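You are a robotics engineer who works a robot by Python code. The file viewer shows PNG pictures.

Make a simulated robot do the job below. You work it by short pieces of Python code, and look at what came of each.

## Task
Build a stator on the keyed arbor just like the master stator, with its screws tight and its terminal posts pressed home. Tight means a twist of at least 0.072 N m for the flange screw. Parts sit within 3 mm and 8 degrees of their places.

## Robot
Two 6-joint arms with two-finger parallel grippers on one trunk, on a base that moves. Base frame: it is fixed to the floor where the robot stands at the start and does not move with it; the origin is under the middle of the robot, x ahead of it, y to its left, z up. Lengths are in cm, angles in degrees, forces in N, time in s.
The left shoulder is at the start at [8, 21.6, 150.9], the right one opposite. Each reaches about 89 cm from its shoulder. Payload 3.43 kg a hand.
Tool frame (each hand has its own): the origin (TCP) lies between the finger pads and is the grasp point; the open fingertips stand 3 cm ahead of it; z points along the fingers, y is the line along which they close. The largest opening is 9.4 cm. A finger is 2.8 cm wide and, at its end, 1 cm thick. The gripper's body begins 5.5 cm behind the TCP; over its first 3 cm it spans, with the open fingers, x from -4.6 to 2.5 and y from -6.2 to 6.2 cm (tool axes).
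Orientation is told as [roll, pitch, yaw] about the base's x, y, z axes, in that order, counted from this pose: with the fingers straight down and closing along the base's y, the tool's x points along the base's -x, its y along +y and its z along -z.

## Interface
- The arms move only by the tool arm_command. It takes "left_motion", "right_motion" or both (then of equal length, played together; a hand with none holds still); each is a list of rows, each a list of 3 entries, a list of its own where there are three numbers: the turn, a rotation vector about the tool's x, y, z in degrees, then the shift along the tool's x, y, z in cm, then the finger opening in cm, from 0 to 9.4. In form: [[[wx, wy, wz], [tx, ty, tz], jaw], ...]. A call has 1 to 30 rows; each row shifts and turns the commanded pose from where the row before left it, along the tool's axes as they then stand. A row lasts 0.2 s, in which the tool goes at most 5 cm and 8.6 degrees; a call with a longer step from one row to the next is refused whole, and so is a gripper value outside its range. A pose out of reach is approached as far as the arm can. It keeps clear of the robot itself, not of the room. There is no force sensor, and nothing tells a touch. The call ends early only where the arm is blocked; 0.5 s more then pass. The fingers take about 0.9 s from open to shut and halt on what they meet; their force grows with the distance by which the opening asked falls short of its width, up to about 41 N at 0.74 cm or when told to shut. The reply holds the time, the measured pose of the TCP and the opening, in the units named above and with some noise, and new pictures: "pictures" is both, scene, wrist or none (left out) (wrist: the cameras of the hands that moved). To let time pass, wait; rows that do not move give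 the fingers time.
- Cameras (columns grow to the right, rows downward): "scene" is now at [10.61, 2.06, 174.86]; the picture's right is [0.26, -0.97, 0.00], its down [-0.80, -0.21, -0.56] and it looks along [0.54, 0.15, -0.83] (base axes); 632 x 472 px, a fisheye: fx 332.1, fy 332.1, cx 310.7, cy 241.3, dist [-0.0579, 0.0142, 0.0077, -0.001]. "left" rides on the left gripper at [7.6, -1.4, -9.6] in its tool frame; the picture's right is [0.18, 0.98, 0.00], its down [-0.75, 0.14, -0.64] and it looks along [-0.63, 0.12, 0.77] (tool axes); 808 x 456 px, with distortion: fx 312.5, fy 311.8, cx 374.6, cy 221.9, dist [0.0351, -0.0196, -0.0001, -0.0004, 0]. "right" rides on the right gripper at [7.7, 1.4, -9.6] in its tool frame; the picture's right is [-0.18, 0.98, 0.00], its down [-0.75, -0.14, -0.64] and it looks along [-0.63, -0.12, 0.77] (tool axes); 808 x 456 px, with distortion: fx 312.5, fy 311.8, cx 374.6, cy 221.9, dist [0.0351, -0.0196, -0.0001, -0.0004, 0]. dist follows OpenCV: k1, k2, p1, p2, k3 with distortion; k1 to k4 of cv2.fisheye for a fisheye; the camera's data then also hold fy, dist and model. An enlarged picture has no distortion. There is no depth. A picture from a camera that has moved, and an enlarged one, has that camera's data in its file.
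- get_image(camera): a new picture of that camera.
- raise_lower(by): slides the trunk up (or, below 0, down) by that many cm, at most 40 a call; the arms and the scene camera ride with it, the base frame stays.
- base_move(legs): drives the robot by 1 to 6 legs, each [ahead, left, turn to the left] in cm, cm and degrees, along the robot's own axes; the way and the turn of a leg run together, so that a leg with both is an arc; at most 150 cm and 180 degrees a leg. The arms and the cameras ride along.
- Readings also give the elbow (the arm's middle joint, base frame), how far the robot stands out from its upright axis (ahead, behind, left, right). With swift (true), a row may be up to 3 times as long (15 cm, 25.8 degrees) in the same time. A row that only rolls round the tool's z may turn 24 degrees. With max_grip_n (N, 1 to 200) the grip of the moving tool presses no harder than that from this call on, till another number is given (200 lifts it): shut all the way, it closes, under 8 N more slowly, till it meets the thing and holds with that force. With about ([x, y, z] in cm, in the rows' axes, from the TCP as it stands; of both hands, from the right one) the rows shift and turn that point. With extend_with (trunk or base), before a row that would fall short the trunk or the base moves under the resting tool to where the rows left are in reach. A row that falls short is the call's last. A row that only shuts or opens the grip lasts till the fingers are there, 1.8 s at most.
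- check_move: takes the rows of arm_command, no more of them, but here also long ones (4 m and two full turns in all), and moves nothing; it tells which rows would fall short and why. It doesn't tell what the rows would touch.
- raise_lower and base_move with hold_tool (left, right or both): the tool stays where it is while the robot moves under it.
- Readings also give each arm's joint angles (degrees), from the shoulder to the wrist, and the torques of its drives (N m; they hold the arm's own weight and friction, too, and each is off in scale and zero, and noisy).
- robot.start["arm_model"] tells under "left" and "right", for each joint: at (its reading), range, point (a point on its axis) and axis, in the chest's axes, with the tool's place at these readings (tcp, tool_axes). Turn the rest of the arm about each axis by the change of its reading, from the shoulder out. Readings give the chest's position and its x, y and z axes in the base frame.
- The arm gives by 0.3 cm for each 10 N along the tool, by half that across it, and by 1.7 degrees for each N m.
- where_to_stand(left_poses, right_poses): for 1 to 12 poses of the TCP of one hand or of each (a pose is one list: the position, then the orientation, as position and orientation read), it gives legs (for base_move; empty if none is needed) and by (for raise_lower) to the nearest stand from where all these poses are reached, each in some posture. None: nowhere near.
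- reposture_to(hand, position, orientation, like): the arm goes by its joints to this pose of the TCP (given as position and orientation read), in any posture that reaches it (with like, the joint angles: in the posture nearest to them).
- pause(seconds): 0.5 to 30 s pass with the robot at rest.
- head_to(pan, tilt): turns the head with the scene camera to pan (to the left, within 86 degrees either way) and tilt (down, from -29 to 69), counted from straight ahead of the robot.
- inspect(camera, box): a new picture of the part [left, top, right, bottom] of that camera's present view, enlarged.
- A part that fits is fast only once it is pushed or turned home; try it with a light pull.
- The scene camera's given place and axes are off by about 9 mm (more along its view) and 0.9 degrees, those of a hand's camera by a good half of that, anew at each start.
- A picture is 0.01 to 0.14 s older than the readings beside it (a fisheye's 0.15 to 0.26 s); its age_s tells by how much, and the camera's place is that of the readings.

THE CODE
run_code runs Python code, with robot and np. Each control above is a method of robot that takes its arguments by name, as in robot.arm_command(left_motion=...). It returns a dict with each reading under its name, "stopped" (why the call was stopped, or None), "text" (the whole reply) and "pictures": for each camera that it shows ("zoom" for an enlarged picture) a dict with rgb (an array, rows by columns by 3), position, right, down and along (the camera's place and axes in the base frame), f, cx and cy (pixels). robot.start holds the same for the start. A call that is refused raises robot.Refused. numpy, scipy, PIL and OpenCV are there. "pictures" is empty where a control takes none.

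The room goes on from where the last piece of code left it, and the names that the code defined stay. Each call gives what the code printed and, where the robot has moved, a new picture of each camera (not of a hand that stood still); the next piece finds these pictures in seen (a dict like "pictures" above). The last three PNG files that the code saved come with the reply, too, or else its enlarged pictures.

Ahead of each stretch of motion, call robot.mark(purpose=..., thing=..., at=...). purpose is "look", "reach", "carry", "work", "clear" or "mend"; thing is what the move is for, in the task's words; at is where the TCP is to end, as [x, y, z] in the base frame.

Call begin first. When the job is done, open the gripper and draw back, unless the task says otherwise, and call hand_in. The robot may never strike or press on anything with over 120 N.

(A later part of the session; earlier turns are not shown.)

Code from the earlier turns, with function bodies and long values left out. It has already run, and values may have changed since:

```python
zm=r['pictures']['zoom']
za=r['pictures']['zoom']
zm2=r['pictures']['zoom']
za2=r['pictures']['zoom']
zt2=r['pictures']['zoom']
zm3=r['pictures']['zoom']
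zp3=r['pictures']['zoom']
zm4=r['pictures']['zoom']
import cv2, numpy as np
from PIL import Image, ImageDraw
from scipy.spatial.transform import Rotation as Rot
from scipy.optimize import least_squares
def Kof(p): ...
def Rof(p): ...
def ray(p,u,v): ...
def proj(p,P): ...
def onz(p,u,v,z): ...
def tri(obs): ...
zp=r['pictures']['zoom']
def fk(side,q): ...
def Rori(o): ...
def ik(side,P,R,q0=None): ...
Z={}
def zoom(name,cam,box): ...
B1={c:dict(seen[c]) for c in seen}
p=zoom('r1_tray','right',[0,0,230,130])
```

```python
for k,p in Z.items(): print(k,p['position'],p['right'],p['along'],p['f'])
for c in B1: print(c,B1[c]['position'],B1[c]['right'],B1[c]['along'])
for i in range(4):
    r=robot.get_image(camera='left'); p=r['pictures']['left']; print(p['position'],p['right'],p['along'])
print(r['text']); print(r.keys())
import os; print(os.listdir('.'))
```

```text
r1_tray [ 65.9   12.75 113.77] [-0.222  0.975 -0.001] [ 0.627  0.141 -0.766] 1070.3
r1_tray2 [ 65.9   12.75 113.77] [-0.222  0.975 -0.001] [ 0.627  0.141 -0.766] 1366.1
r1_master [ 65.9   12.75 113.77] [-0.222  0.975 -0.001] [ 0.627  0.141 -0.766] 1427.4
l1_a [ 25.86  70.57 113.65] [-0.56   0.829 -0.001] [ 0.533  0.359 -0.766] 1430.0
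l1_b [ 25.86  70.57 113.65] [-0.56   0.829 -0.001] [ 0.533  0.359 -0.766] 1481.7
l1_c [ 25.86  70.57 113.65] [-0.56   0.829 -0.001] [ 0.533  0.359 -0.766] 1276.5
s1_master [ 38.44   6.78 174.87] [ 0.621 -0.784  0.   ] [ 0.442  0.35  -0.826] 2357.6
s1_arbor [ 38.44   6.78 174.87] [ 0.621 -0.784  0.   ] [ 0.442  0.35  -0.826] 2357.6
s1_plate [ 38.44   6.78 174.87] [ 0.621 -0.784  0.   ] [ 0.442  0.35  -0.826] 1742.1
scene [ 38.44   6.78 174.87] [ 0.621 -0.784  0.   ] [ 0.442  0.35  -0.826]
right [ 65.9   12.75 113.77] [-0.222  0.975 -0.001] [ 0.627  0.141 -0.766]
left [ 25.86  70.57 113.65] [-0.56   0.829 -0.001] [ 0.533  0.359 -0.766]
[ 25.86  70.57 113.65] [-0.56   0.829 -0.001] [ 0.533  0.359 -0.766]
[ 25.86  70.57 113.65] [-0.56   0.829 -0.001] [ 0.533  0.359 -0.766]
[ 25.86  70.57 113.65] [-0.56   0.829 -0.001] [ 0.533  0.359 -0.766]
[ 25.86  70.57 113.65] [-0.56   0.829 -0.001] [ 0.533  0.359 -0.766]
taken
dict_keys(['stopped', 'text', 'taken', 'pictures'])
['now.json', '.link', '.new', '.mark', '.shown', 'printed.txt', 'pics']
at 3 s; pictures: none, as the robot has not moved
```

```python
for n,p,c in [('za',za,'scene'),('zm',zm,'scene'),('zp',zp,'scene'),('za2',za2,'right'),('zm2',zm2,'right'),('zm4',zm4,'right'),('zt2',zt2,'right'),('zm3',zm3,'left'),('zp3',zp3,'left')]:
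    p['cam']=c; p['st']=c+'0'; Z[n]=p
for k,p in Z.items():
    if 'st' not in p: p['st']=p['cam']+'1'
for c in B1: B1[c]['cam']=c; B1[c]['st']=c+'1'; Z['full1_'+c]=B1[c]
PT={
'rNR':dict(za=(479,406),za2=(146,203),s1_arbor=(443,510)),
'rFR':dict(za=(437,166),za2=(220,424),zm=(474,521),zm2=(113,95),s1_arbor=(512,185),s1_master=(412,622),full1_right=(441,86)),
'rFL':dict(za=(159,202),za2=(596,278),zm=(196,556),s1_arbor=(199,108),s1_master=(99,545),full1_right=(591,55)),
'rNL':dict(za=(182,446),zp3=(57,262),s1_arbor=(106,420)),
'atop':dict(za=(308,243),za2=(472,320),s1_arbor=(317,256)),
'mG':dict(zm=(257,286),zm2=(553,304),zm3=(440,301),r1_master=(467,341),s1_master=(265,273)),
'mY':dict(zm=(253,256),zm2=(554,330),zm3=(477,328),r1_master=(453,406),s1_master=(275,236)),
'mW':dict(zm=(351,274),zm2=(402,351),zm3=(331,317),s1_master=(373,297)),
'mR':dict(zm=(346,244),zm2=(405,375),zm3=(371,342),s1_master=(381,259)),
'mSn':dict(zm=(306,305),zm2=(454,292),zm3=(382,273),s1_master=(313,315)),
'mSf':dict(zm=(298,248),zm2=(459,344),zm3=(455,324),s1_master=(333,241)),
'cN':dict(zp=(421,555),zp3=(414,146),s1_plate=(260,440)),
'cF':dict(zp=(423,479),zp3=(479,230),s1_plate=(287,375),l1_a=(82,254)),
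'cNL':dict(zp=(367,544),zp3=(487,154),s1_plate=(226,413),l1_a=(133,116)),
'cFL':dict(zp=(369,505),zp3=(518,198),s1_plate=(240,380),l1_a=(184,226)),
'cNR':dict(zp=(476,529),zp3=(375,180),s1_plate=(306,435)),
'cFR':dict(zp=(476,491),zp3=(409,222),s1_plate=(320,401)),
'L1n':dict(zp=(216,581),zp3=(632,94),l1_a=(468,128),s1_plate=(109,399)),
'L1f':dict(zp=(228,504),l1_a=(523,331),s1_plate=(144,336)),
'L2n':dict(zp=(623,521),zp3=(213,201),s1_plate=(414,476)),
'L2f':dict(zp=(624,446),zp3=(283,280),s1_plate=(441,410)),
'L3n':dict(zp=(618,361),zp3=(374,364),s1_plate=(466,331)),
'L3f':dict(zp=(610,294),s1_plate=(484,268)),
'gN':dict(zp=(419,387),l1_b=(197,118),s1_plate=(316,293)),
'gF':dict(zp=(433,318),l1_b=(252,273),s1_plate=(349,236)),
'fN':dict(zp=(238,415),l1_b=(607,175),s1_plate=(183,261)),
'fF':dict(zp=(238,346),l1_b=(669,327),s1_plate=(206,202)),
'sL':dict(zp=(203,197),l1_c=(648,298),s1_plate=(226,74)),
'sR':dict(zp=(291,186),l1_c=(505,281),s1_plate=(289,88)),
'pR':dict(zp=(416,187),l1_c=(330,230),s1_plate=(380,118),full1_right=(801,70)),
'pY':dict(zp=(495,177),l1_c=(199,213),s1_plate=(438,132),full1_right=(763,77)),
'pG':dict(zp=(569,167),l1_c=(64,196),s1_plate=(497,146),full1_right=(723,84)),
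'pW':dict(s1_plate=(555,160),full1_right=(680,92)),
}
CAL={c:np.zeros(6) for c in('scene','left','right')}; DST={}
def fix(p,cal=None,dst=None):
    cal=CAL[p['cam']] if cal is None else cal
    R=Rof(p); U,_,Vt=np.linalg.svd(R); R=U@Vt
    pos=np.array(p['position'],float)+R@cal[:3]; R=R@Rot.from_rotvec(np.radians(cal[3:])).as_matrix()
    d=DST.get(p.get('st')) if dst is None else dst
    if d is not None: pos=pos+d[:3]; R=Rot.from_rotvec(np.radians(d[3:])).as_matrix()@R
    q=dict(p); q.update(position=pos,right=R[:,0],down=R[:,1],along=R[:,2]); return q
cams=['scene','left','right']; sts=sorted({p['st'] for p in Z.values()}); names=list(PT)
X0=np.array([tri([(Z[k],*uv) for k,uv in PT[n].items()])[0] for n in names])
def res(x):
    cal=dict(zip(cams,x[:18].reshape(3,6))); ds=dict(zip(sts,x[18:18+6*len(sts)].reshape(-1,6))); X=x[18+6*len(sts):].reshape(-1,3)
    F={k:fix(p,cal[p['cam']],ds[p['st']]) for k,p in Z.items()}; out=[]
    for n,P in zip(names,X):
        for k,uv in PT[n].items(): out+=list((proj(F[k],P)[0]-uv)/(1.2 if 'full' not in k else 1.0))
    out+=list(cal['scene']/[.5,.5,.8,.6,.6,.6])+list(cal['left']/.33)+list(cal['right']/.33)
    for d in ds.values(): out+=list(d/[.05,.05,.05,.07,.07,.07])
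    return np.array(out)
s=least_squares(res,np.r_[np.zeros(18+6*len(sts)),X0.ravel()],loss='soft_l1')
x=s.x; CAL=dict(zip(cams,x[:18].reshape(3,6))); DST=dict(zip(sts,x[18:18+6*len(sts)].reshape(-1,6))); XP=dict(zip(names,x[18+6*len(sts):].reshape(-1,3)))
print(CAL,DST,np.std(s.fun))
HB=23.7; RB=Rot.from_euler('z',HB,degrees=True).as_matrix(); OB=np.array([65.,25,0])
def toB(P): return (np.array(P,float)-OB)@RB
def frB(P): return np.array(P,float)@RB.T+OB
for n in names: print(n,toB(XP[n]).round(2))
```

```text
{'scene': array([ 0.261,  0.782, -0.094,  0.572, -0.104, -0.417]), 'left': array([-0.179,  0.372, -0.534, -0.023, -0.608, -0.244]), 'right': array([ 0.096, -0.225,  0.28 , -0.069,  0.364,  0.147])} {'left0': array([ 0.014, -0.001,  0.012, -0.019, -0.028,  0.001]), 'left1': array([-0.011, -0.007, -0.003, -0.006,  0.023, -0.002]), 'right0': array([-0.006,  0.009,  0.005,  0.012, -0.003,  0.026]), 'right1': array([ 0.009, -0.003, -0.012,  0.001, -0.002, -0.023]), 'scene0': array([-0.02 , -0.005,  0.012,  0.005,  0.012,  0.032]), 'scene1': array([ 0.014,  0.008, -0.015,  0.002, -0.018, -0.026])} 0.4264991247984015
rNR [-6.94 -6.85 81.57]
rFR [ 6.62 -6.72 81.43]
rFL [ 6.5   6.77 81.43]
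rNL [-7.01  6.63 81.39]
atop [-0.22 -0.03 86.3 ]
mG [17.46  2.44 88.01]
mY [19.35  2.46 88.01]
mW [17.46 -2.19 88.1 ]
mR [19.39 -2.16 88.08]
mSn [16.53  0.1  87.11]
mSf [20.3   0.12 87.14]
cN [-8.77 25.09 82.31]
cF [-5.01 25.13 82.3 ]
cNL [-7.87 27.44 82.3 ]
cFL [-5.96 27.45 82.3 ]
cNR [-7.86 22.77 82.33]
cFR [-5.95 22.79 82.33]
L1n [-8.82 33.81 82.35]
L1f [-5.09 33.57 82.37]
L2n [-8.48 16.37 82.49]
L2f [-4.73 16.25 82.5 ]
L3n [ 0.04 16.52 82.23]
L3f [ 3.64 16.77 82.45]
gN [-0.21 25.43 82.34]
gF [ 3.52 24.92 82.35]
fN [-0.28 33.6  81.98]
fF [ 3.47 33.88 81.98]
sL [10.67 35.33 84.21]
sR [10.73 31.28 84.26]
pR [10.68 25.71 83.15]
pY [10.75 22.05 83.14]
pG [10.76 18.45 83.21]
pW [10.9  14.88 83.06]
at 3 s; pictures: none, as the robot has not moved
```

```python
def rect(p,c,half,z,n=600,grid=1.0,gain=1.0,raw=False):
    q=p if raw else fix(p)
    t=(np.arange(n)+.5)/n*2*half-half
    U,Vv=np.meshgrid(c[0]-t,c[1]-t,indexing='ij')
    P=frB(np.c_[U.ravel(),Vv.ravel(),np.full(n*n,z)])
    uv=proj(q,P).astype(np.float32).reshape(n,n,2)
    im=cv2.remap(np.ascontiguousarray(p['rgb']),uv[...,0],uv[...,1],cv2.INTER_CUBIC)
    im=np.clip(im*float(gain),0,255).astype(np.uint8)
    if grid:
        for g in np.arange(np.ceil((c[0]-half)/grid),(c[0]+half)/grid)*grid:
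            y=int((c[0]+half-g)/(2*half)*n); cv2.line(im,(0,y),(12,y),(255,255,0),1); cv2.putText(im,'%g'%g,(14,y+4),0,.4,(255,255,0),1)
        for g in np.arange(np.ceil((c[1]-half)/grid),(c[1]+half)/grid)*grid:
            xx=int((c[1]+half-g)/(2*half)*n); cv2.line(im,(xx,0),(xx,12),(255,255,0),1); cv2.putText(im,'%g'%g,(xx-8,24),0,.4,(255,255,0),1)
    return im
def save(name,*ims,cols=None):
    cols=cols or len(ims); h=max(i.shape[0] for i in ims); w=max(i.shape[1] for i in ims)
    rows=(len(ims)+cols-1)//cols; o=np.zeros((h*rows,w*cols,3),np.uint8)
    for k,i in enumerate(ims): o[k//cols*h:k//cols*h+i.shape[0],k%cols*w:k%cols*w+i.shape[1]]=i
    Image.fromarray(o).save(name+'.png')
save('a',rect(Z['l1_a'],(-6.95,33.7),3.5,82.35,700,gain=1.5),rect(Z['l1_b'],(1.65,25.2),3.5,82.35,700,gain=1.3))
save('b',rect(Z['s1_arbor'],(-.2,0),7,82.6,700,gain=1.3),rect(Z['za2'],(-.2,0),7,82.6,700,gain=1.3))
save('c',rect(Z['s1_master'],(18.4,.1),7,86.0,700,gain=1.3),rect(Z['zm2'],(18.4,.1),7,86.0,700,gain=1.5))
```

```text
at 3 s; pictures: a.png, b.png, c.png
```

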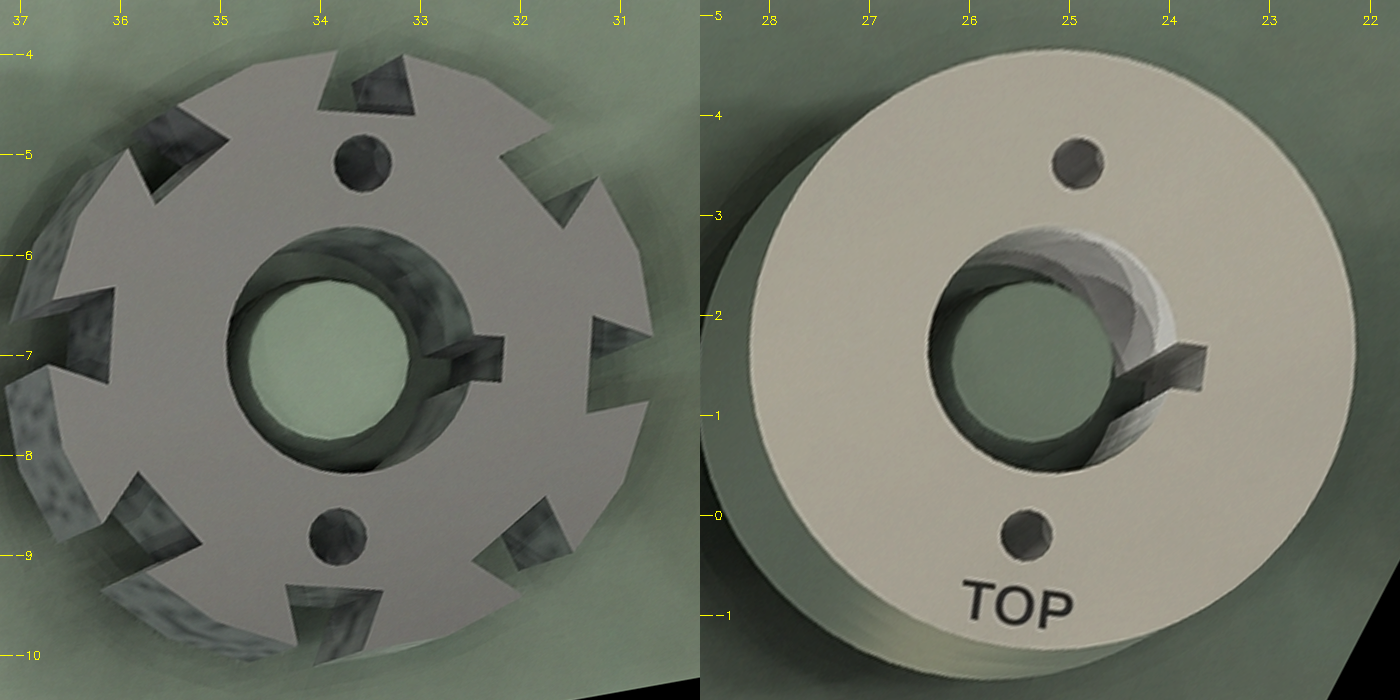

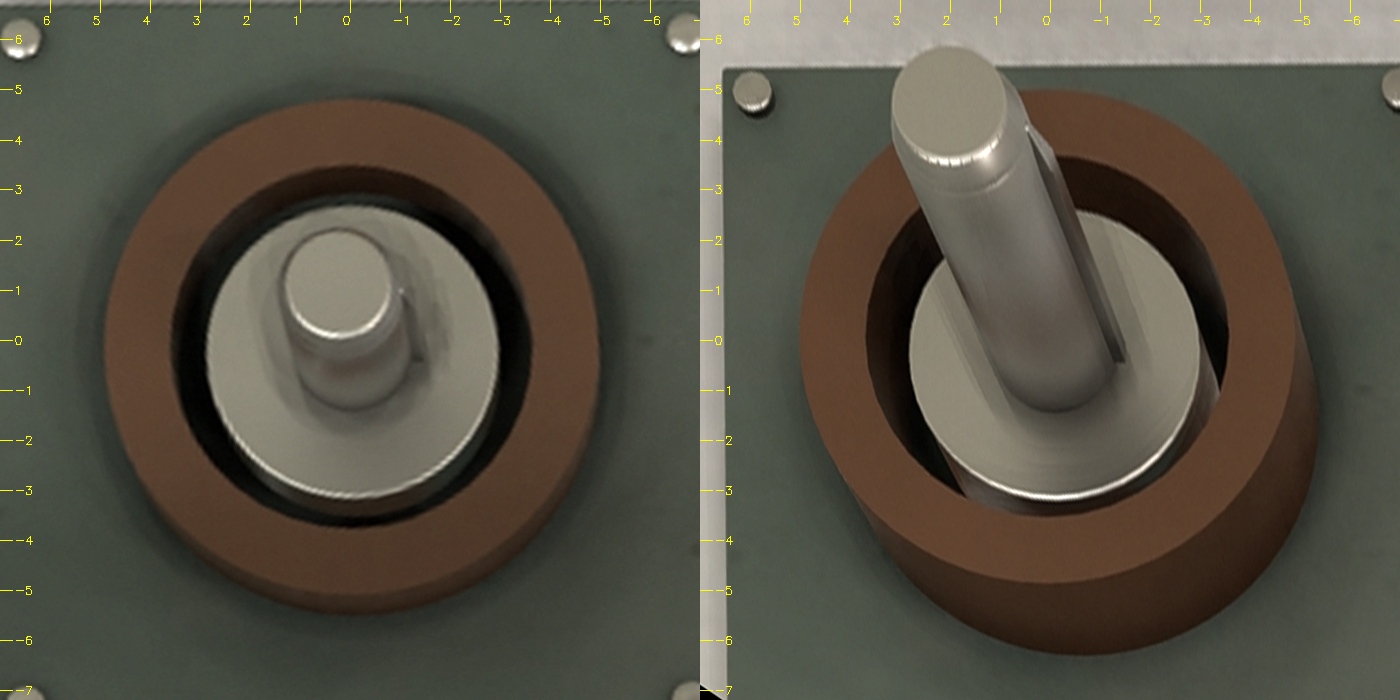

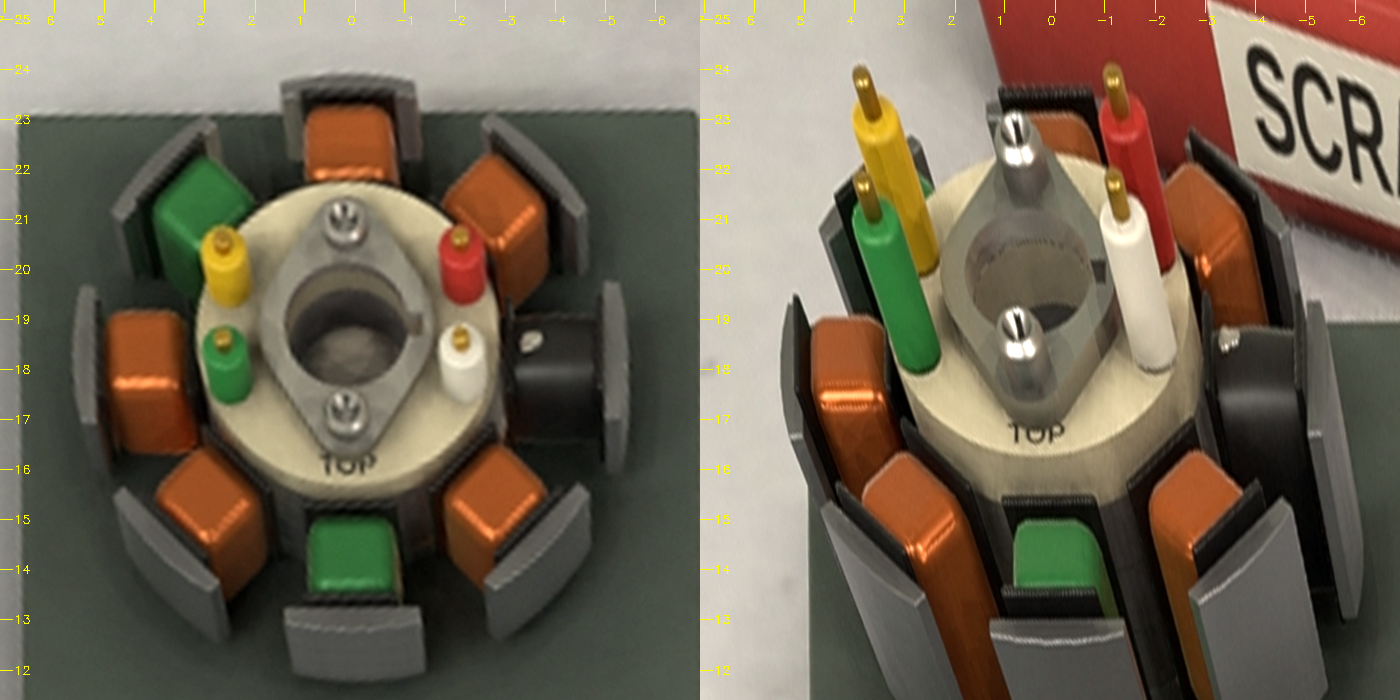

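```python
def T(**obs):
    P,e=tri([(fix(Z[k]),*uv) for k,uv in obs.items()]); return toB(P).round(2),e
print('ped NL top',T(zm=(178,447),s1_master=(128,413),zm2=(597,57)))
print('ped NR top',T(zm=(463,412),s1_master=(443,488),zm2=(158,210)))
print('ped NR bot',T(zm=(465,448),s1_master=(441,518),zm2=(118,158)))
print('shoe top L',T(zm4=(446,160),r1_master=(406,130),s1_master=(262,398)))
print('shoe top R',T(zm4=(311,204),r1_master=(277,155),s1_master=(327,409)))
print('shoe bot L',T(zm4=(379,91),r1_master=(372,80),s1_master=(262,418)))
print('shoe bot R',T(zm4=(252,134),r1_master=(246,101),s1_master=(326,430)))
print('post base G',T(zm4=(521,265),r1_master=(440,303)))
zoom('lf1','left',[165,110,325,270]); zoom('lf2','left',[440,150,620,310]); zoom('rf1','right',[140,170,300,330]);
```

```text
ped NL top (array([12.07,  7.08, 82.94]), [0.06, 0.05, 0.02])
ped NR top (array([12.16, -6.84, 82.96]), [0.09, 0.08, 0.03])
ped NR bot (array([12.05, -6.94, 80.24]), [0.03, 0.04, 0.05])
shoe top L (array([12.91,  1.32, 86.02]), [0.02, 0.17, 0.17])
shoe top R (array([13.08, -1.35, 85.97]), [0.04, 0.14, 0.1])
shoe bot L (array([12.95,  1.36, 83.86]), [0.04, 0.09, 0.06])
shoe bot R (array([13.05, -1.34, 83.81]), [0.06, 0.05, 0.11])
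post base G (array([17.47,  2.41, 86.55]), [0.05, 0.05])
at 3 s; pictures: 032_zoom.png, 033_zoom.png, 034_zoom.png
```

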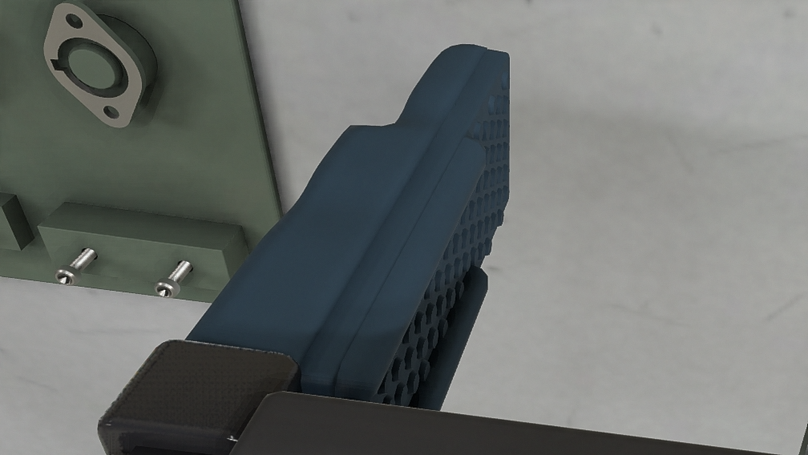

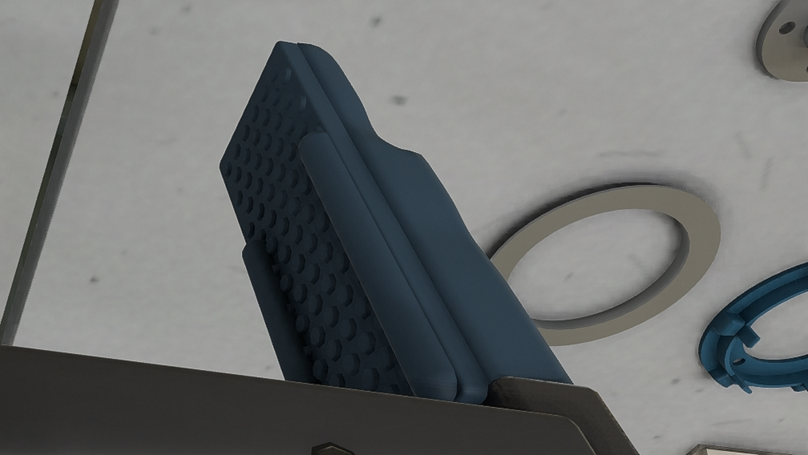

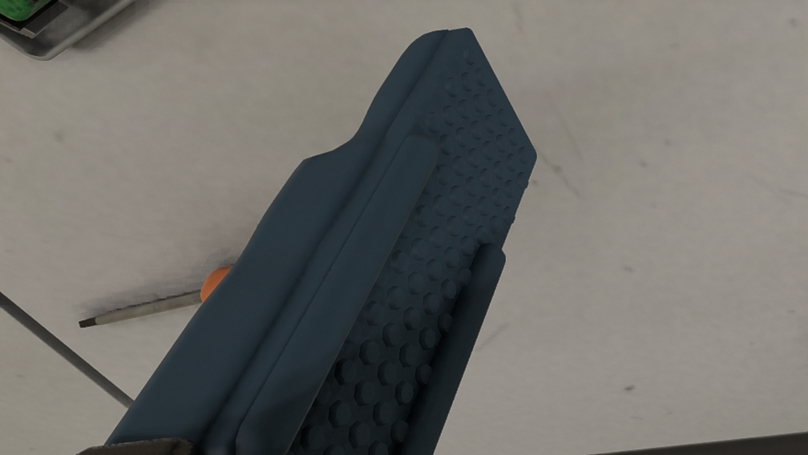

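```python
zoom('rf2','right',[430,120,610,300]);
for k,p in Z.items():
    if 'st' not in p: p['st']=p['cam']+'1'
RD1=dict(left=([32.21,74.9,104.04],[0.0,0.1,23.4]),right=([73.67,14.33,104.13],[0.1,0.0,23.4]))
MNT={}
for s_ in('left','right'):
    P,o=RD1[s_];Rt=Rori(o);p=B1[s_]; MNT[s_]=(Rt.T@(p['position']-P),Rt.T@Rof(p)); print(s_,MNT[s_])
    P,o=robot.start[s_+'_position'],robot.start[s_+'_orientation'];Rt=Rori(o);p=robot.start['pictures'][s_]; print(Rt.T@(p['position']-P),Rt.T@Rof(p))
def intool(p,cal=None):
    t,R=MNT[p['cam']]; q=dict(p); q.update(position=t,right=R[:,0],down=R[:,1],along=R[:,2]); return fix(q,cal,np.zeros(6))
def ony(q,u,v,y):
    o,d=ray(q,u,v); return o+d*(y-o[1])/d[1]
for k,uv,y in [('lf1',(509,53),-4.7),('lf1',(509,199),-4.7),('lf2',(278,42),4.7),('lf2',(220,166),4.7),('rf1',(469,28),-4.7),('rf1',(537,156),-4.7)]:
    for cal in (np.zeros(6),None):
        q=intool(Z[k],cal); o,d=ray(q,*uv); print(k,ony(q,*uv,y), o+d*(3-o[2])/d[2])
```

```text
left (array([ 7.564, -1.452, -9.597]), array([[ 0.184, -0.752, -0.633],
       [ 0.983,  0.142,  0.118],
       [ 0.001, -0.644,  0.765]]))
[ 7.52 -1.39 -9.76] [[ 0.184 -0.755 -0.63 ]
 [ 0.983  0.14   0.119]
 [-0.002 -0.641  0.768]]
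right (array([ 7.758,  1.653, -9.637]), array([[-0.184, -0.753, -0.632],
       [ 0.983, -0.139, -0.121],
       [ 0.003, -0.643,  0.766]]))
[ 7.633  1.637 -9.71 ] [[-0.181 -0.753 -0.633]
 [ 0.983 -0.138 -0.117]
 [ 0.001 -0.643  0.766]]
lf1 [ 0.456 -4.7    5.095] [ 1.47  -4.237  3.   ]
lf1 [ 1.221 -4.7    2.827] [ 1.137 -4.741  3.   ]
lf1 [-2.549 -4.7    5.09 ] [-1.11  -4.238  3.   ]
lf1 [-1.435 -4.7    2.776] [-1.59  -4.753  3.   ]
lf2 [1.489 4.7   2.861] [1.421 4.769 3.   ]
lf2 [1.114 4.7   2.972] [1.1   4.713 3.   ]
lf2 [-1.03  4.7   2.86] [-1.127  4.769  3.   ]
lf2 [-1.562  4.7    2.984] [-1.572  4.707  3.   ]
rf1 [ 2.112 -4.7    0.953] [ 1.021 -5.928  3.   ]
rf1 [ 1.895 -4.7    1.624] [ 1.158 -5.513  3.   ]
rf1 [-0.274 -4.7    0.948] [-1.831 -5.932  3.   ]
rf1 [-0.562 -4.7    1.622] [-1.611 -5.515  3.   ]
at 3 s; pictures: 035_zoom.png
```

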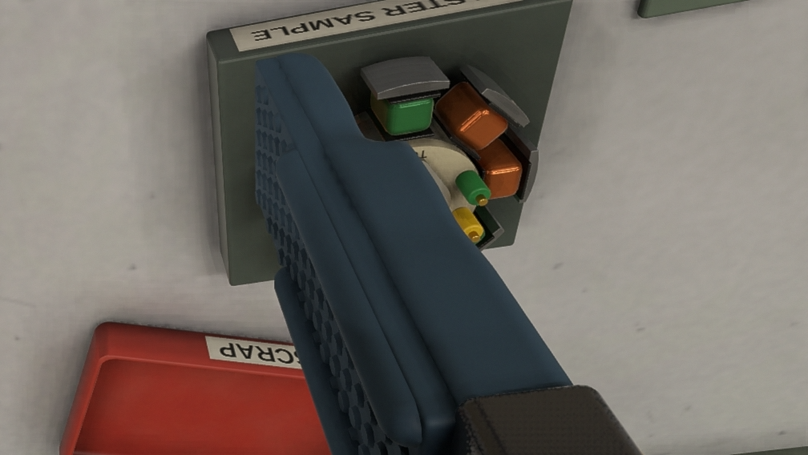

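```python
FING=[('lf1',(509,53),1,-4.7),('lf1',(509,199),-1,-4.7),('lf2',(278,42),1,4.7),('lf2',(220,166),-1,4.7),('rf1',(469,28),1,-4.7),('rf1',(537,156),-1,-4.7),('rf2',(257,61),1,4.7),('rf2',(256,199),-1,4.7)]
MNT['left']=(np.array([7.56,-1.42,-9.63]),MNT['left'][1]); MNT['right']=(np.array([7.7,1.5,-9.64]),MNT['right'][1])
for s_ in('left','right'):
    def rf(x):
        return np.concatenate([proj(intool(Z[k],x[:6]),[sx*x[6],y,3.0])[0]-uv for k,uv,sx,y in FING if Z[k]['cam']==s_]+[x[3:6]/.4])
    s=least_squares(rf,np.r_[np.zeros(6),1.35]); q=intool(B1[s_],s.x[:6]); print(s_,s.x,s.fun.round(1),q['position'])
def res2(x):
    cal=dict(zip(cams,x[:18].reshape(3,6)))
    return np.concatenate([res(x[:-1])]+[(proj(intool(Z[k],cal[Z[k]['cam']]),[sx*x[-1],y,3.0])[0]-uv)/6 for k,uv,sx,y in FING])
s=least_squares(res2,np.r_[x,1.35],loss='soft_l1'); x2=s.x
CAL=dict(zip(cams,x2[:18].reshape(3,6))); DST=dict(zip(sts,x2[18:18+6*len(sts)].reshape(-1,6))); XP=dict(zip(names,x2[18+6*len(sts):-1].reshape(-1,3)))
print(CAL,DST,np.std(s.fun),x2[-1],(s.fun[-16:]*6).round(1))
for s_ in('left','right'): print(intool(B1[s_])['position'])
for n in names: print(n,toB(XP[n]).round(2))
```

```text
left [-0.336  0.172 -0.545  0.048  0.036 -0.166  1.338] [ 0.2  0.6 -0.2 -0.4  0.4 -0.5 -0.4  0.3  0.1  0.1 -0.4] [  7.713  -1.79  -10.158]
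right [ 0.878 -0.657  0.571 -0.08   0.042 -0.309  1.357] [-0.4 -1.2  0.4  1.2 -0.9  1.3  1.1 -1.4 -0.2  0.1 -0.8] [ 7.672  2.386 -8.777]
{'scene': array([-0.006,  0.913,  0.811,  0.501, -0.324, -0.468]), 'left': array([-0.24 ,  0.162, -0.519,  0.01 , -0.277, -0.225]), 'right': array([ 0.717, -0.61 ,  0.51 ,  0.004,  0.571,  0.097])} {'left0': array([ 0.02 , -0.006,  0.01 , -0.019, -0.024, -0.006]), 'left1': array([-0.014,  0.001, -0.003,  0.   ,  0.02 ,  0.007]), 'right0': array([-0.004,  0.001,  0.002,  0.001, -0.   ,  0.015]), 'right1': array([ 0.005, -0.001, -0.004,  0.01 ,  0.   , -0.016]), 'scene0': array([-0.018, -0.005,  0.01 , -0.002,  0.011,  0.03 ]), 'scene1': array([ 0.012,  0.011, -0.014,  0.01 , -0.013, -0.022])} 0.4503584617464235 1.346983207342428 [-1.  -0.3 -0.8 -0.4  1.  -1.3 -0.   0.7  1.5  0.4  1.5  1.5 -1.3  0.1  0.6 -4.4]
[  7.722  -1.694 -10.132]
[ 7.705  2.228 -8.855]
rNR [-7.01 -6.18 81.46]
rFR [ 6.44 -6.01 81.32]
rFL [ 6.29  7.35 81.34]
rNL [-7.11  7.19 81.31]
atop [-0.35  0.59 86.15]
mG [17.16  3.08 87.86]
mY [19.04  3.1  87.86]
mW [17.18 -1.51 87.93]
mR [19.09 -1.48 87.91]
mSn [16.25  0.76 86.96]
mSf [19.98  0.79 86.98]
cN [-8.92 25.47 82.29]
cF [-5.19 25.52 82.28]
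cNL [-8.03 27.81 82.29]
cFL [-6.13 27.83 82.29]
cNR [-8.01 23.18 82.31]
cFR [-6.11 23.2  82.31]
L1n [-9.   34.12 82.37]
L1f [-5.29 33.89 82.39]
L2n [-8.6  16.83 82.44]
L2f [-4.88 16.72 82.45]
L3n [-0.16 17.01 82.18]
L3f [ 3.42 17.26 82.39]
gN [-0.43 25.84 82.31]
gF [ 3.27 25.35 82.31]
fN [-0.53 33.94 81.99]
fF [ 3.19 34.23 81.98]
sL [10.33 35.68 84.19]
sR [10.4  31.66 84.22]
pR [10.37 26.15 83.09]
pY [10.45 22.52 83.06]
pG [10.48 18.94 83.13]
pW [10.63 15.41 82.96]
at 3 s; pictures: none, as the robot has not moved
```

```python
robot.mark(purpose='reach',thing='stator parts on the bench',at=[32.2,74.9,98])
r=robot.raise_lower(by=-6); print(r['text'])
RD2=r
```

```text
time: 4.7
left_position: [32.36, 75.03, 98.15]
left_orientation: [0.0, 0.1, 23.4]
left_width: 9.4
left_joint angles: [62.3, 27.0, 0.0, 77.6, 0.0, -104.5, -62.3]
left_joint torques: [0.32, 14.97, -0.06, 5.95, 0.0, -0.02, -0.01]
left_elbow: [30.31, 43.46, 114.47]
right_position: [73.65, 14.48, 98.11]
right_orientation: [0.1, 0.0, 23.4]
right_width: 9.39
right_joint angles: [-23.8, 11.0, 0.0, 101.4, 0.0, -112.4, 23.8]
right_joint torques: [-0.23, 8.13, -0.19, 5.83, -0.09, 0.17, -0.04]
right_elbow: [52.61, -8.27, 110.03]
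trunk travel left (down, up): [-78.0, 6.0]
robot x, y, heading: [29.91, 1.25, 23.3]
stands out: [50.8, 37.8, 73.3, 33.5]
chest position: [29.76, 0.78, 144.79]
chest axes: [[0.9179, 0.3969, 0.0], [-0.3969, 0.9179, -0.0001], [-0.0001, 0.0, 1.0]]
head pan, tilt: [15.0, 55.8]
at 5 s; pictures: scene, right, left
```

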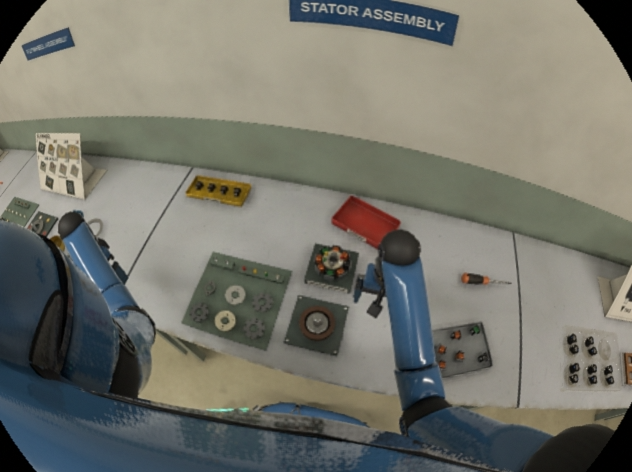

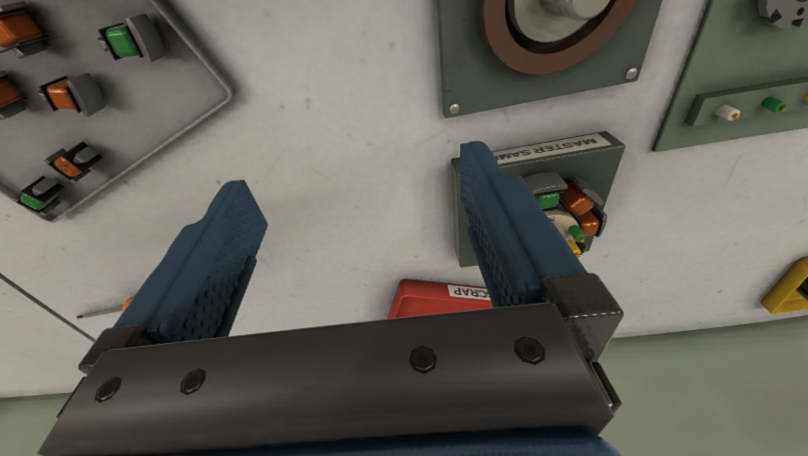

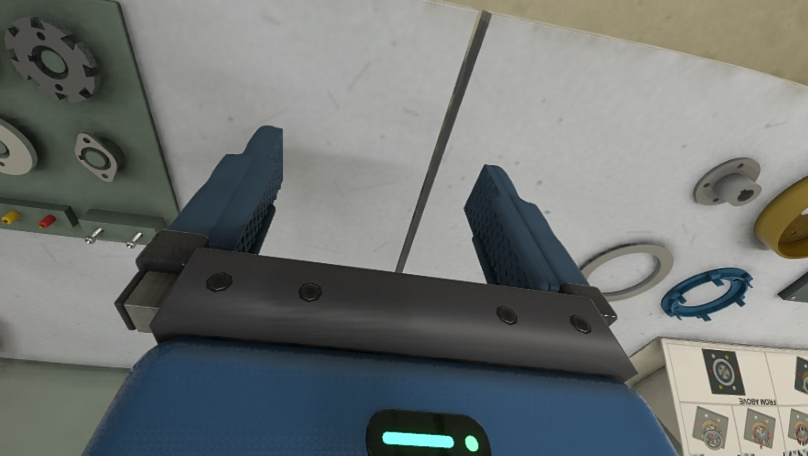

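```python
STN={'left':'left2','right':'right2','scene':'scene2'}
def zoom(name,cam,box):
    r=robot.inspect(camera=cam,box=[int(round(b)) for b in box]); p=r['pictures']['zoom']; p['cam']=cam; p['box']=box; p['st']=STN[cam]
    Z[name]=p; return p
FULL={}
def full(cam):
    p=robot.get_image(camera=cam)['pictures'][cam]; p['cam']=cam; p['st']=STN[cam]; FULL[cam]=p; Z['full_'+STN[cam]]=p; return p
for c in cams:
    p=full(c); print(c,p['position'])
    if c!='scene': print(Rori(RD2[c+'_orientation']).T@(p['position']-RD2[c+'_position']))
zoom('l2_a','left',[0,5,170,105]);zoom('l2_b','left',[0,115,170,215]);zoom('l2_c','left',[0,180,170,270])
zoom('r2_arbor','right',[430,0,670,135])
zoom('s2_plate','scene',[180,248,294,354]); zoom('s2_arbor','scene',[283,290,351,358]); zoom('s2_master','scene',[303,238,361,296])
zoom('s2_lam','scene',[228,285,284,345]);
zoom('r2_master','right',[500,160,635,260]); zoom('r2_L3','right',[700,0,808,70]);
```

```text
scene [ 38.59   6.81 168.88]
left [ 25.97  70.58 107.83]
[ 7.649 -1.546 -9.667]
right [ 66.03  12.62 107.75]
[ 7.732  1.336 -9.638]
at 5 s; pictures: 048_zoom.png, 049_zoom.png, 050_zoom.png
```

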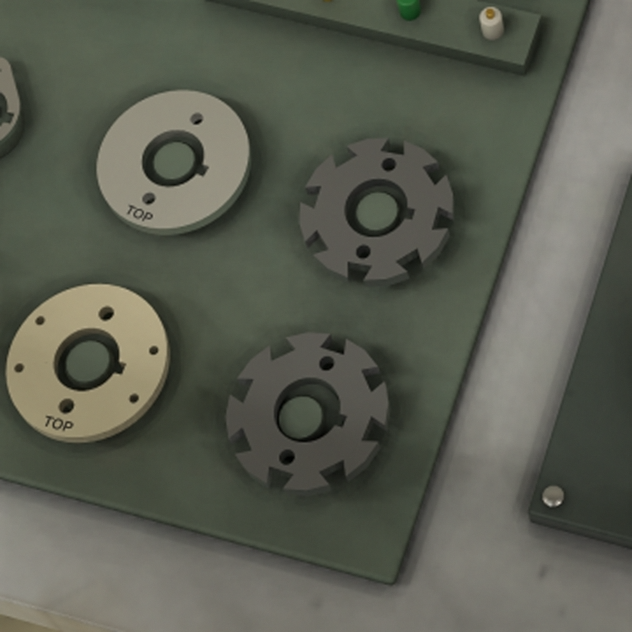

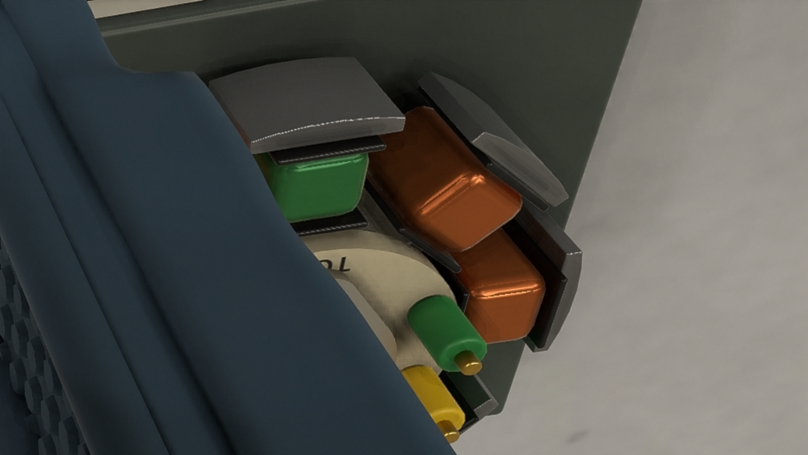

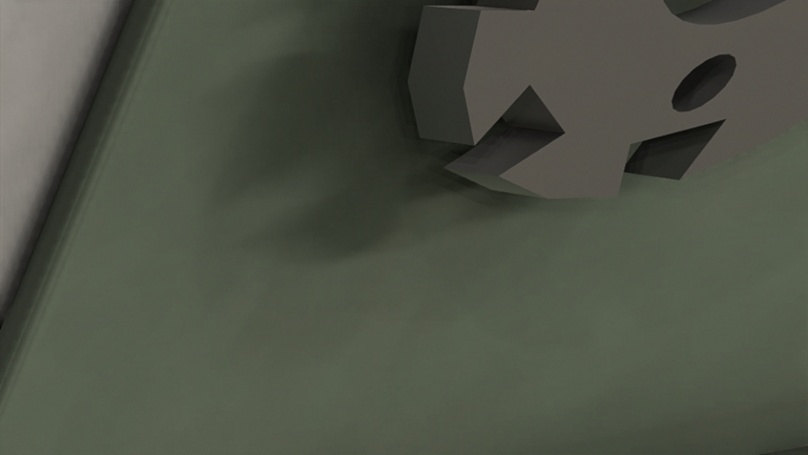

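```python
from scipy.spatial.transform import Slerp
from scipy.ndimage import map_coordinates, gaussian_filter
def orth(R):
    U,_,Vt=np.linalg.svd(R); return U@Vt
for s_ in('left','right'):
    Rs=[Rori(RD1[s_][1]).T@Rof(B1[s_]),Rori(robot.start[s_+'_orientation']).T@Rof(robot.start['pictures'][s_]),Rori(RD2[s_+'_orientation']).T@Rof(FULL[s_])]
    MNT[s_]=(MNT[s_][0],orth(sum(Rs)))
def RT(yaw,pitch=0,roll=0): return Rori([roll,pitch,yaw])   # in bench frame
# commanded poses, bench frame
CMD={'left':[toB([32.30,74.95,98.09]),RT(23.4-HB)],'right':[toB([73.65,14.45,98.11]),RT(23.4-HB)]}
JAW={'left':9.4,'right':9.4}; LOG=[]; CNT={'left':2,'right':2}; POSE={'left2':[CMD['left'][0].copy(),CMD['left'][1].copy()],'right2':[CMD['right'][0].copy(),CMD['right'][1].copy()]}
def plan(side,wps,v=4.0,w=8.0,blend=2.5,acc=3):
    Ps=[CMD[side][0]];Rs=[CMD[side][1]];Js=[JAW[side]]
    for wp in wps:
        Ps.append(np.array(wp[0],float)); R=wp[1] if len(wp)>1 and wp[1] is not None else Rs[-1]
        Rs.append(RT(R) if np.isscalar(R) else R); Js.append(wp[2] if len(wp)>2 and wp[2] is not None else Js[-1])
    Ps=np.array(Ps);n=len(Ps)-1;L=np.linalg.norm(np.diff(Ps,axis=0),axis=1)
    t=np.linspace(0,n,n*200+1); lin=lambda t:np.array([np.interp(t,np.arange(n+1),Ps[:,k]) for k in range(3)]).T
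    P=lin(t)
    for i in range(1,n):
        b=min(blend,.45*L[i-1],.45*L[i])
        if b<1e-3: continue
        t0,t1=i-b/L[i-1],i+b/L[i]; m=(t>t0)&(t<t1); s=np.where(t[m]<i,.5*(t[m]-t0)/(i-t0),.5+.5*(t[m]-i)/(t1-i))[:,None]
        A,C=lin(np.array([t0]))[0],lin(np.array([t1]))[0]; P[m]=(1-s)**2*A+2*s*(1-s)*Ps[i]+s**2*C
    sl=Slerp(np.arange(n+1),Rot.from_matrix(np.array(Rs))); Rr=sl(t)
    ds=np.maximum(np.linalg.norm(np.diff(P,axis=0),axis=1)/v,np.degrees((Rr[:-1].inv()*Rr[1:]).magnitude())/w)+1e-9
    S=np.r_[0,np.cumsum(ds)]; N=1
    while True:
        k=np.arange(N); pr=np.minimum(1,np.minimum(k+1,N-k)/acc)
        if pr.sum()>=S[-1]: break
        N+=1
    tt=np.interp(np.cumsum(pr)/pr.sum()*S[-1],S,t); tt[-1]=n
    return [(np.array([np.interp(a,t,P[:,k]) for k in range(3)]),sl(a).as_matrix(),float(np.interp(a,np.arange(n+1),Js))) for a in tt]
def torows(side,path):
    P,R=CMD[side];rows=[]
    for p,r,j in path:
        rows.append([[float(a) for a in np.degrees(Rot.from_matrix(R.T@r).as_rotvec())],[float(a) for a in R.T@(p-P)],float(np.clip(j,0,9.4))]);P,R=p,r
    return rows
def rdpose(r,side): return toB(r[side+'_position']),RB.T@Rori(r[side+'_orientation'])
def report(r,side):
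    P,R=rdpose(r,side); e=P-CMD[side][0]; a=np.degrees(Rot.from_matrix(R@CMD[side][1].T).as_rotvec())
    LOG.append((side,CMD[side][0].copy(),CMD[side][1].copy(),e,a,r))
    print(side,STN[side],'t',r['time'],'cmd',CMD[side][0].round(2),'err',e.round(2),a.round(1),'w',r[side+'_width'],'q',r[side+'_joint angles'],'tq',r[side+'_joint torques'],'chest',r['chest position'][2],'STOP' if r['stopped'] else '',r['stopped'] or '')
def run(paths,**kw):
    n=max(len(p) for p in paths.values()); paths={s:p+[p[-1]]*(n-len(p)) for s,p in paths.items()}
    nc=(n+29)//30; cuts=np.linspace(0,n,nc+1).round().astype(int)
    for a,b in zip(cuts[:-1],cuts[1:]):
        r=robot.arm_command(**{s+'_motion':torows(s,p[a:b]) for s,p in paths.items()},**kw)
        for s,p in paths.items(): CMD[s]=[p[b-1][0].copy(),p[b-1][1].copy()];JAW[s]=p[b-1][2]
        if r['stopped']: print(r['text']);break
    for s in paths:
        CNT[s]+=1;STN[s]=s+str(CNT[s]);POSE[STN[s]]=[CMD[s][0].copy(),CMD[s][1].copy()];report(r,s)
    global LAST; LAST=r
    return r
def go(side,wps,grip=None,**kw): return run({side:plan(side,wps,**kw)},**({} if grip is None else dict(max_grip_n=grip)))
def jaw(side,j,grip=None,n=1): return run({side:[(CMD[side][0],CMD[side][1],j)]*n},**({} if grip is None else dict(max_grip_n=grip)))
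def mark(purpose,thing,P): robot.mark(purpose=purpose,thing=thing,at=[round(float(a),1) for a in frB(P)])
def chk(side,wps,**kw):
    rows=torows(side,plan(side,wps,**kw))
    if len(rows)>30: rows=torows(side,plan(side,wps,v=12,w=25))
    return robot.check_move(**{side+'_motion':rows})['text']
def camB(p,cal=None,dst=None):
    "camera in bench frame; hand cameras from the commanded pose"
    c=p['cam']
    if p['st'] in POSE:
        P,R=POSE[p['st']];t,Rm=MNT[c];pos=P+R@t;Rc=R@Rm
    else: pos=toB(p['position']);Rc=RB.T@Rof(p)
    q=dict(p);q.update(position=pos,right=Rc[:,0],down=Rc[:,1],along=Rc[:,2]);return fix(q,cal,dst)
def rect(p,c,half,z,n=600,grid=1.0,gain=1.0,q=None):
    q=camB(p) if q is None else q
    t=(np.arange(n)+.5)/n*2*half-half
    U,Vv=np.meshgrid(c[0]-t,c[1]-t,indexing='ij')
    uv=proj(q,np.c_[U.ravel(),Vv.ravel(),np.full(n*n,z)]).astype(np.float32).reshape(n,n,2)
    im=cv2.remap(np.ascontiguousarray(p['rgb']),uv[...,0],uv[...,1],cv2.INTER_CUBIC)
    im=np.clip(im*float(gain),0,255).astype(np.uint8)
    if grid:
        for g in np.arange(np.ceil((c[0]-half)/grid),(c[0]+half)/grid)*grid:
            y=int((c[0]+half-g)/(2*half)*n); cv2.line(im,(0,y),(12,y),(255,255,0),1); cv2.putText(im,'%g'%round(g,2),(14,y+4),0,.4,(255,255,0),1)
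        for g in np.arange(np.ceil((c[1]-half)/grid),(c[1]+half)/grid)*grid:
            xx=int((c[1]+half-g)/(2*half)*n); cv2.line(im,(xx,0),(xx,12),(255,255,0),1); cv2.putText(im,'%g'%round(g,2),(xx-8,24),0,.4,(255,255,0),1)
    return im
def T(**obs):
    P,e=tri([(camB(Z[k]),*uv) for k,uv in obs.items()]); return P.round(2),e
def look(name,cam,P,half):
    "enlarge the part of the view round the bench point P"
    f=FULL[cam]; f=dict(f); f['st']=STN[cam]
    q=camB(f); P=np.array(P,float); uv=proj(q,P)[0]; d=np.linalg.norm(P-q['position'])
    e=proj(q,[P+half*q['right'],P-half*q['right'],P+half*q['down'],P-half*q['down']]); h=max(np.ptp(e[:,1])/2,5); H,W=f['rgb'].shape[:2]
    w=h*(W/H if cam!='scene' else 1)
    b=[max(0,uv[0]-w),max(0,uv[1]-h),min(W,uv[0]+w),min(H,uv[1]+h)]
    return zoom(name,cam,b)
def circ(r,c=(0,0),z=0,a0=0,a1=360,step=.08):
    n=max(8,int(abs(np.radians(a1-a0))*r/step)); a=np.radians(a0+(a1-a0)*(np.arange(n)+.5)/n)
    return np.c_[c[0]+r*np.cos(a),c[1]+r*np.sin(a),np.full(n,z),-np.sin(a),np.cos(a),np.zeros(n)]
def seg(A,B,step=.06,trim=.06):
    A,B=np.array(A,float),np.array(B,float);L=np.linalg.norm(B-A);d=(B-A)/L;s=np.linspace(trim,L-trim,max(2,int(L/step)))
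    return np.c_[A+s[:,None]*d,np.tile(d,(len(s),1))]
def xf(M,P,R): return np.c_[M[:,:3]@R.T+P,M[:,3:]@R.T]
def Rz(a): return Rot.from_euler('z',a,degrees=True).as_matrix()
def sm(p):
    if '_sm' not in p: p['_sm']=gaussian_filter(np.log(p['rgb'].astype(np.float32)+25),(0.8,0.8,0))
    return p['_sm']
def findedges(p,q,M,w,thr=0.02):
    im=sm(p);H,W=im.shape[:2];uv=proj(q,M[:,:3]);t=proj(q,M[:,:3]+.01*M[:,3:])-uv;t/=np.linalg.norm(t,axis=1)[:,None];nn=np.c_[-t[:,1],t[:,0]]
    s=np.arange(-w-1,w+1.01,.5);pr=0
    for k in(-1.5,0,1.5):
        X=uv[:,None]+s[None,:,None]*nn[:,None]+k*t[:,None]
        pr=pr+np.stack([map_coordinates(im[...,c],[X[...,1],X[...,0]],order=1,mode='nearest') for c in range(3)],-1)/3
    g=np.linalg.norm(pr[:,2:]-pr[:,:-2],axis=2);s=s[1:-1];gw=g*np.exp(-.5*(s/w)**2)[None]
    i=np.clip(gw.argmax(1),1,len(s)-2);k=np.arange(len(i));a,b,c=g[k,i-1],g[k,i],g[k,i+1]
    ok=(b>thr)&(b>=a*.97)&(b>=c*.97)&(uv[:,0]>w)&(uv[:,0]<W-w)&(uv[:,1]>w)&(uv[:,1]<H-w)&(abs(s[i])<w)
    o=s[i]+.5*np.clip(.5*(a-c)/np.minimum(a-2*b+c,-1e-9),-1,1)
    return ok,uv+o[:,None]*nn,nn
def efit(views,model,x0,ws=(14,8,4,3),sig=None,camf=None,thr=.02,verbose=True):
    "model(x,key)->points+tangents; sig: prior widths round x0"
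    x0=np.array(x0,float);x=x0.copy();camf=camf or (lambda x,k:camB(Z[k]))
    for w in ws:
        E={k:findedges(Z[k],camf(x,k),model(x,k),w,thr) for k in views}
        def f(x):
            o=[((proj(camf(x,k),model(x,k)[:,:3])-E[k][1])*E[k][2]).sum(1)[E[k][0]] for k in views]
            return np.concatenate(o)
        sc=max(.6,w/4)
        def g(x):
            r=f(x);r=np.sign(r)*sc*np.sqrt(np.log1p((r/sc)**2))
            return r if sig is None else np.r_[r,(x-x0)/np.array(sig)*2]
        s=least_squares(g,x,diff_step=None,x_scale=1.0);x=s.x
    r=f(x)
    if verbose: print('fit',x.round(3),'n',len(r),'of',sum(len(E[k][0]) for k in views),'med',np.median(abs(r)).round(2),'inl',(abs(r)<1).mean().round(2))
    return x
def draw(k,M,q=None,col=(255,0,255),gain=1.0,im=None):
    p=Z[k];q=camB(p) if q is None else q;im=np.clip(p['rgb']*float(gain),0,255).astype(np.uint8).copy() if im is None else im
    for u,v in proj(q,M[:,:3]):
        if 0<=u<im.shape[1] and 0<=v<im.shape[0]: cv2.circle(im,(int(round(u*16)),int(round(v*16))),12,col,-1,cv2.LINE_AA,4)
    return im
q=camB(Z['r2_L3']);A=onz(q,466,90,82.35);o,d=ray(q,408,83);s=((A-o)[:2]@d[:2])/(d[:2]@d[:2]);print('L3 thickness',A,o+s*d)
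print(chk('left',[((1.42,25.6,91.5),-7.5,7.4)]))
```

```text
L3 thickness [ 3.028 14.499 82.35 ] [ 3.024 14.5   81.621]
every row is in reach
at 5 s; pictures: scene
```

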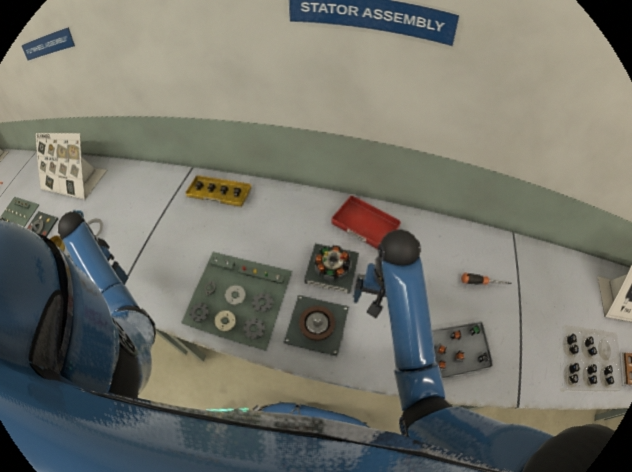

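```python
def crop(k,box,s=3,gain=1.0,gam=1.0,im=None):
    im=Z[k]['rgb'] if im is None else im
    a=im[box[1]:box[3],box[0]:box[2]].astype(np.float32)/255
    return (np.clip(cv2.resize(a,None,fx=s,fy=s,interpolation=cv2.INTER_CUBIC)*gain,0,1)**gam*255).astype(np.uint8)
q=camB(Z['zm4']); C=np.array([18.115,.775])
im=Z['zm4']['rgb'].copy()
a=crop('zm4',(200,130,400,300),4,2.0,.7)
for z in (82.8,83.5,84.23,84.96,85.7,86.3):
    u,v=proj(q,[*(C+3*np.array([np.cos(np.radians(-157.5)),np.sin(np.radians(-157.5))])),z])[0]
    cv2.circle(a,(int((u-200)*4),int((v-130)*4)),2,(255,0,255),-1);cv2.putText(a,'%g'%z,(int((u-200)*4)+25,int((v-130)*4)),0,.45,(255,255,0),1)
save('a',a,crop('s2_master',(240,210,410,380),4,1.5,.8))
print('ped',T(zm=(178,447),s1_master=(128,413),zm2=(597,57)),'postbase',T(zm4=(521,265),r1_master=(440,303),r2_master=(432,316)))
print('shoe',T(zm4=(446,160),r1_master=(406,130),r2_master=(404,126)),T(zm4=(379,91),r1_master=(372,80),r2_master=(356,58)))
save('b',rect(Z['l2_b'],(1.42,25.6),3.6,82.31,600,gain=1.3),rect(Z['l2_b'],(1.33,34.08),3.6,81.98,600,gain=1.3))
```

```text
ped (array([11.79,  7.67, 82.85]), [0.05, 0.03, 0.02]) postbase (array([17.16,  3.04, 86.4 ]), [0.04, 0.07, 0.03])
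shoe (array([12.97,  2.05, 85.68]), [0.01, 0.03, 0.03]) (array([12.82,  2.08, 83.62]), [0.03, 0.05, 0.03])
at 5 s; pictures: a.png, b.png
```

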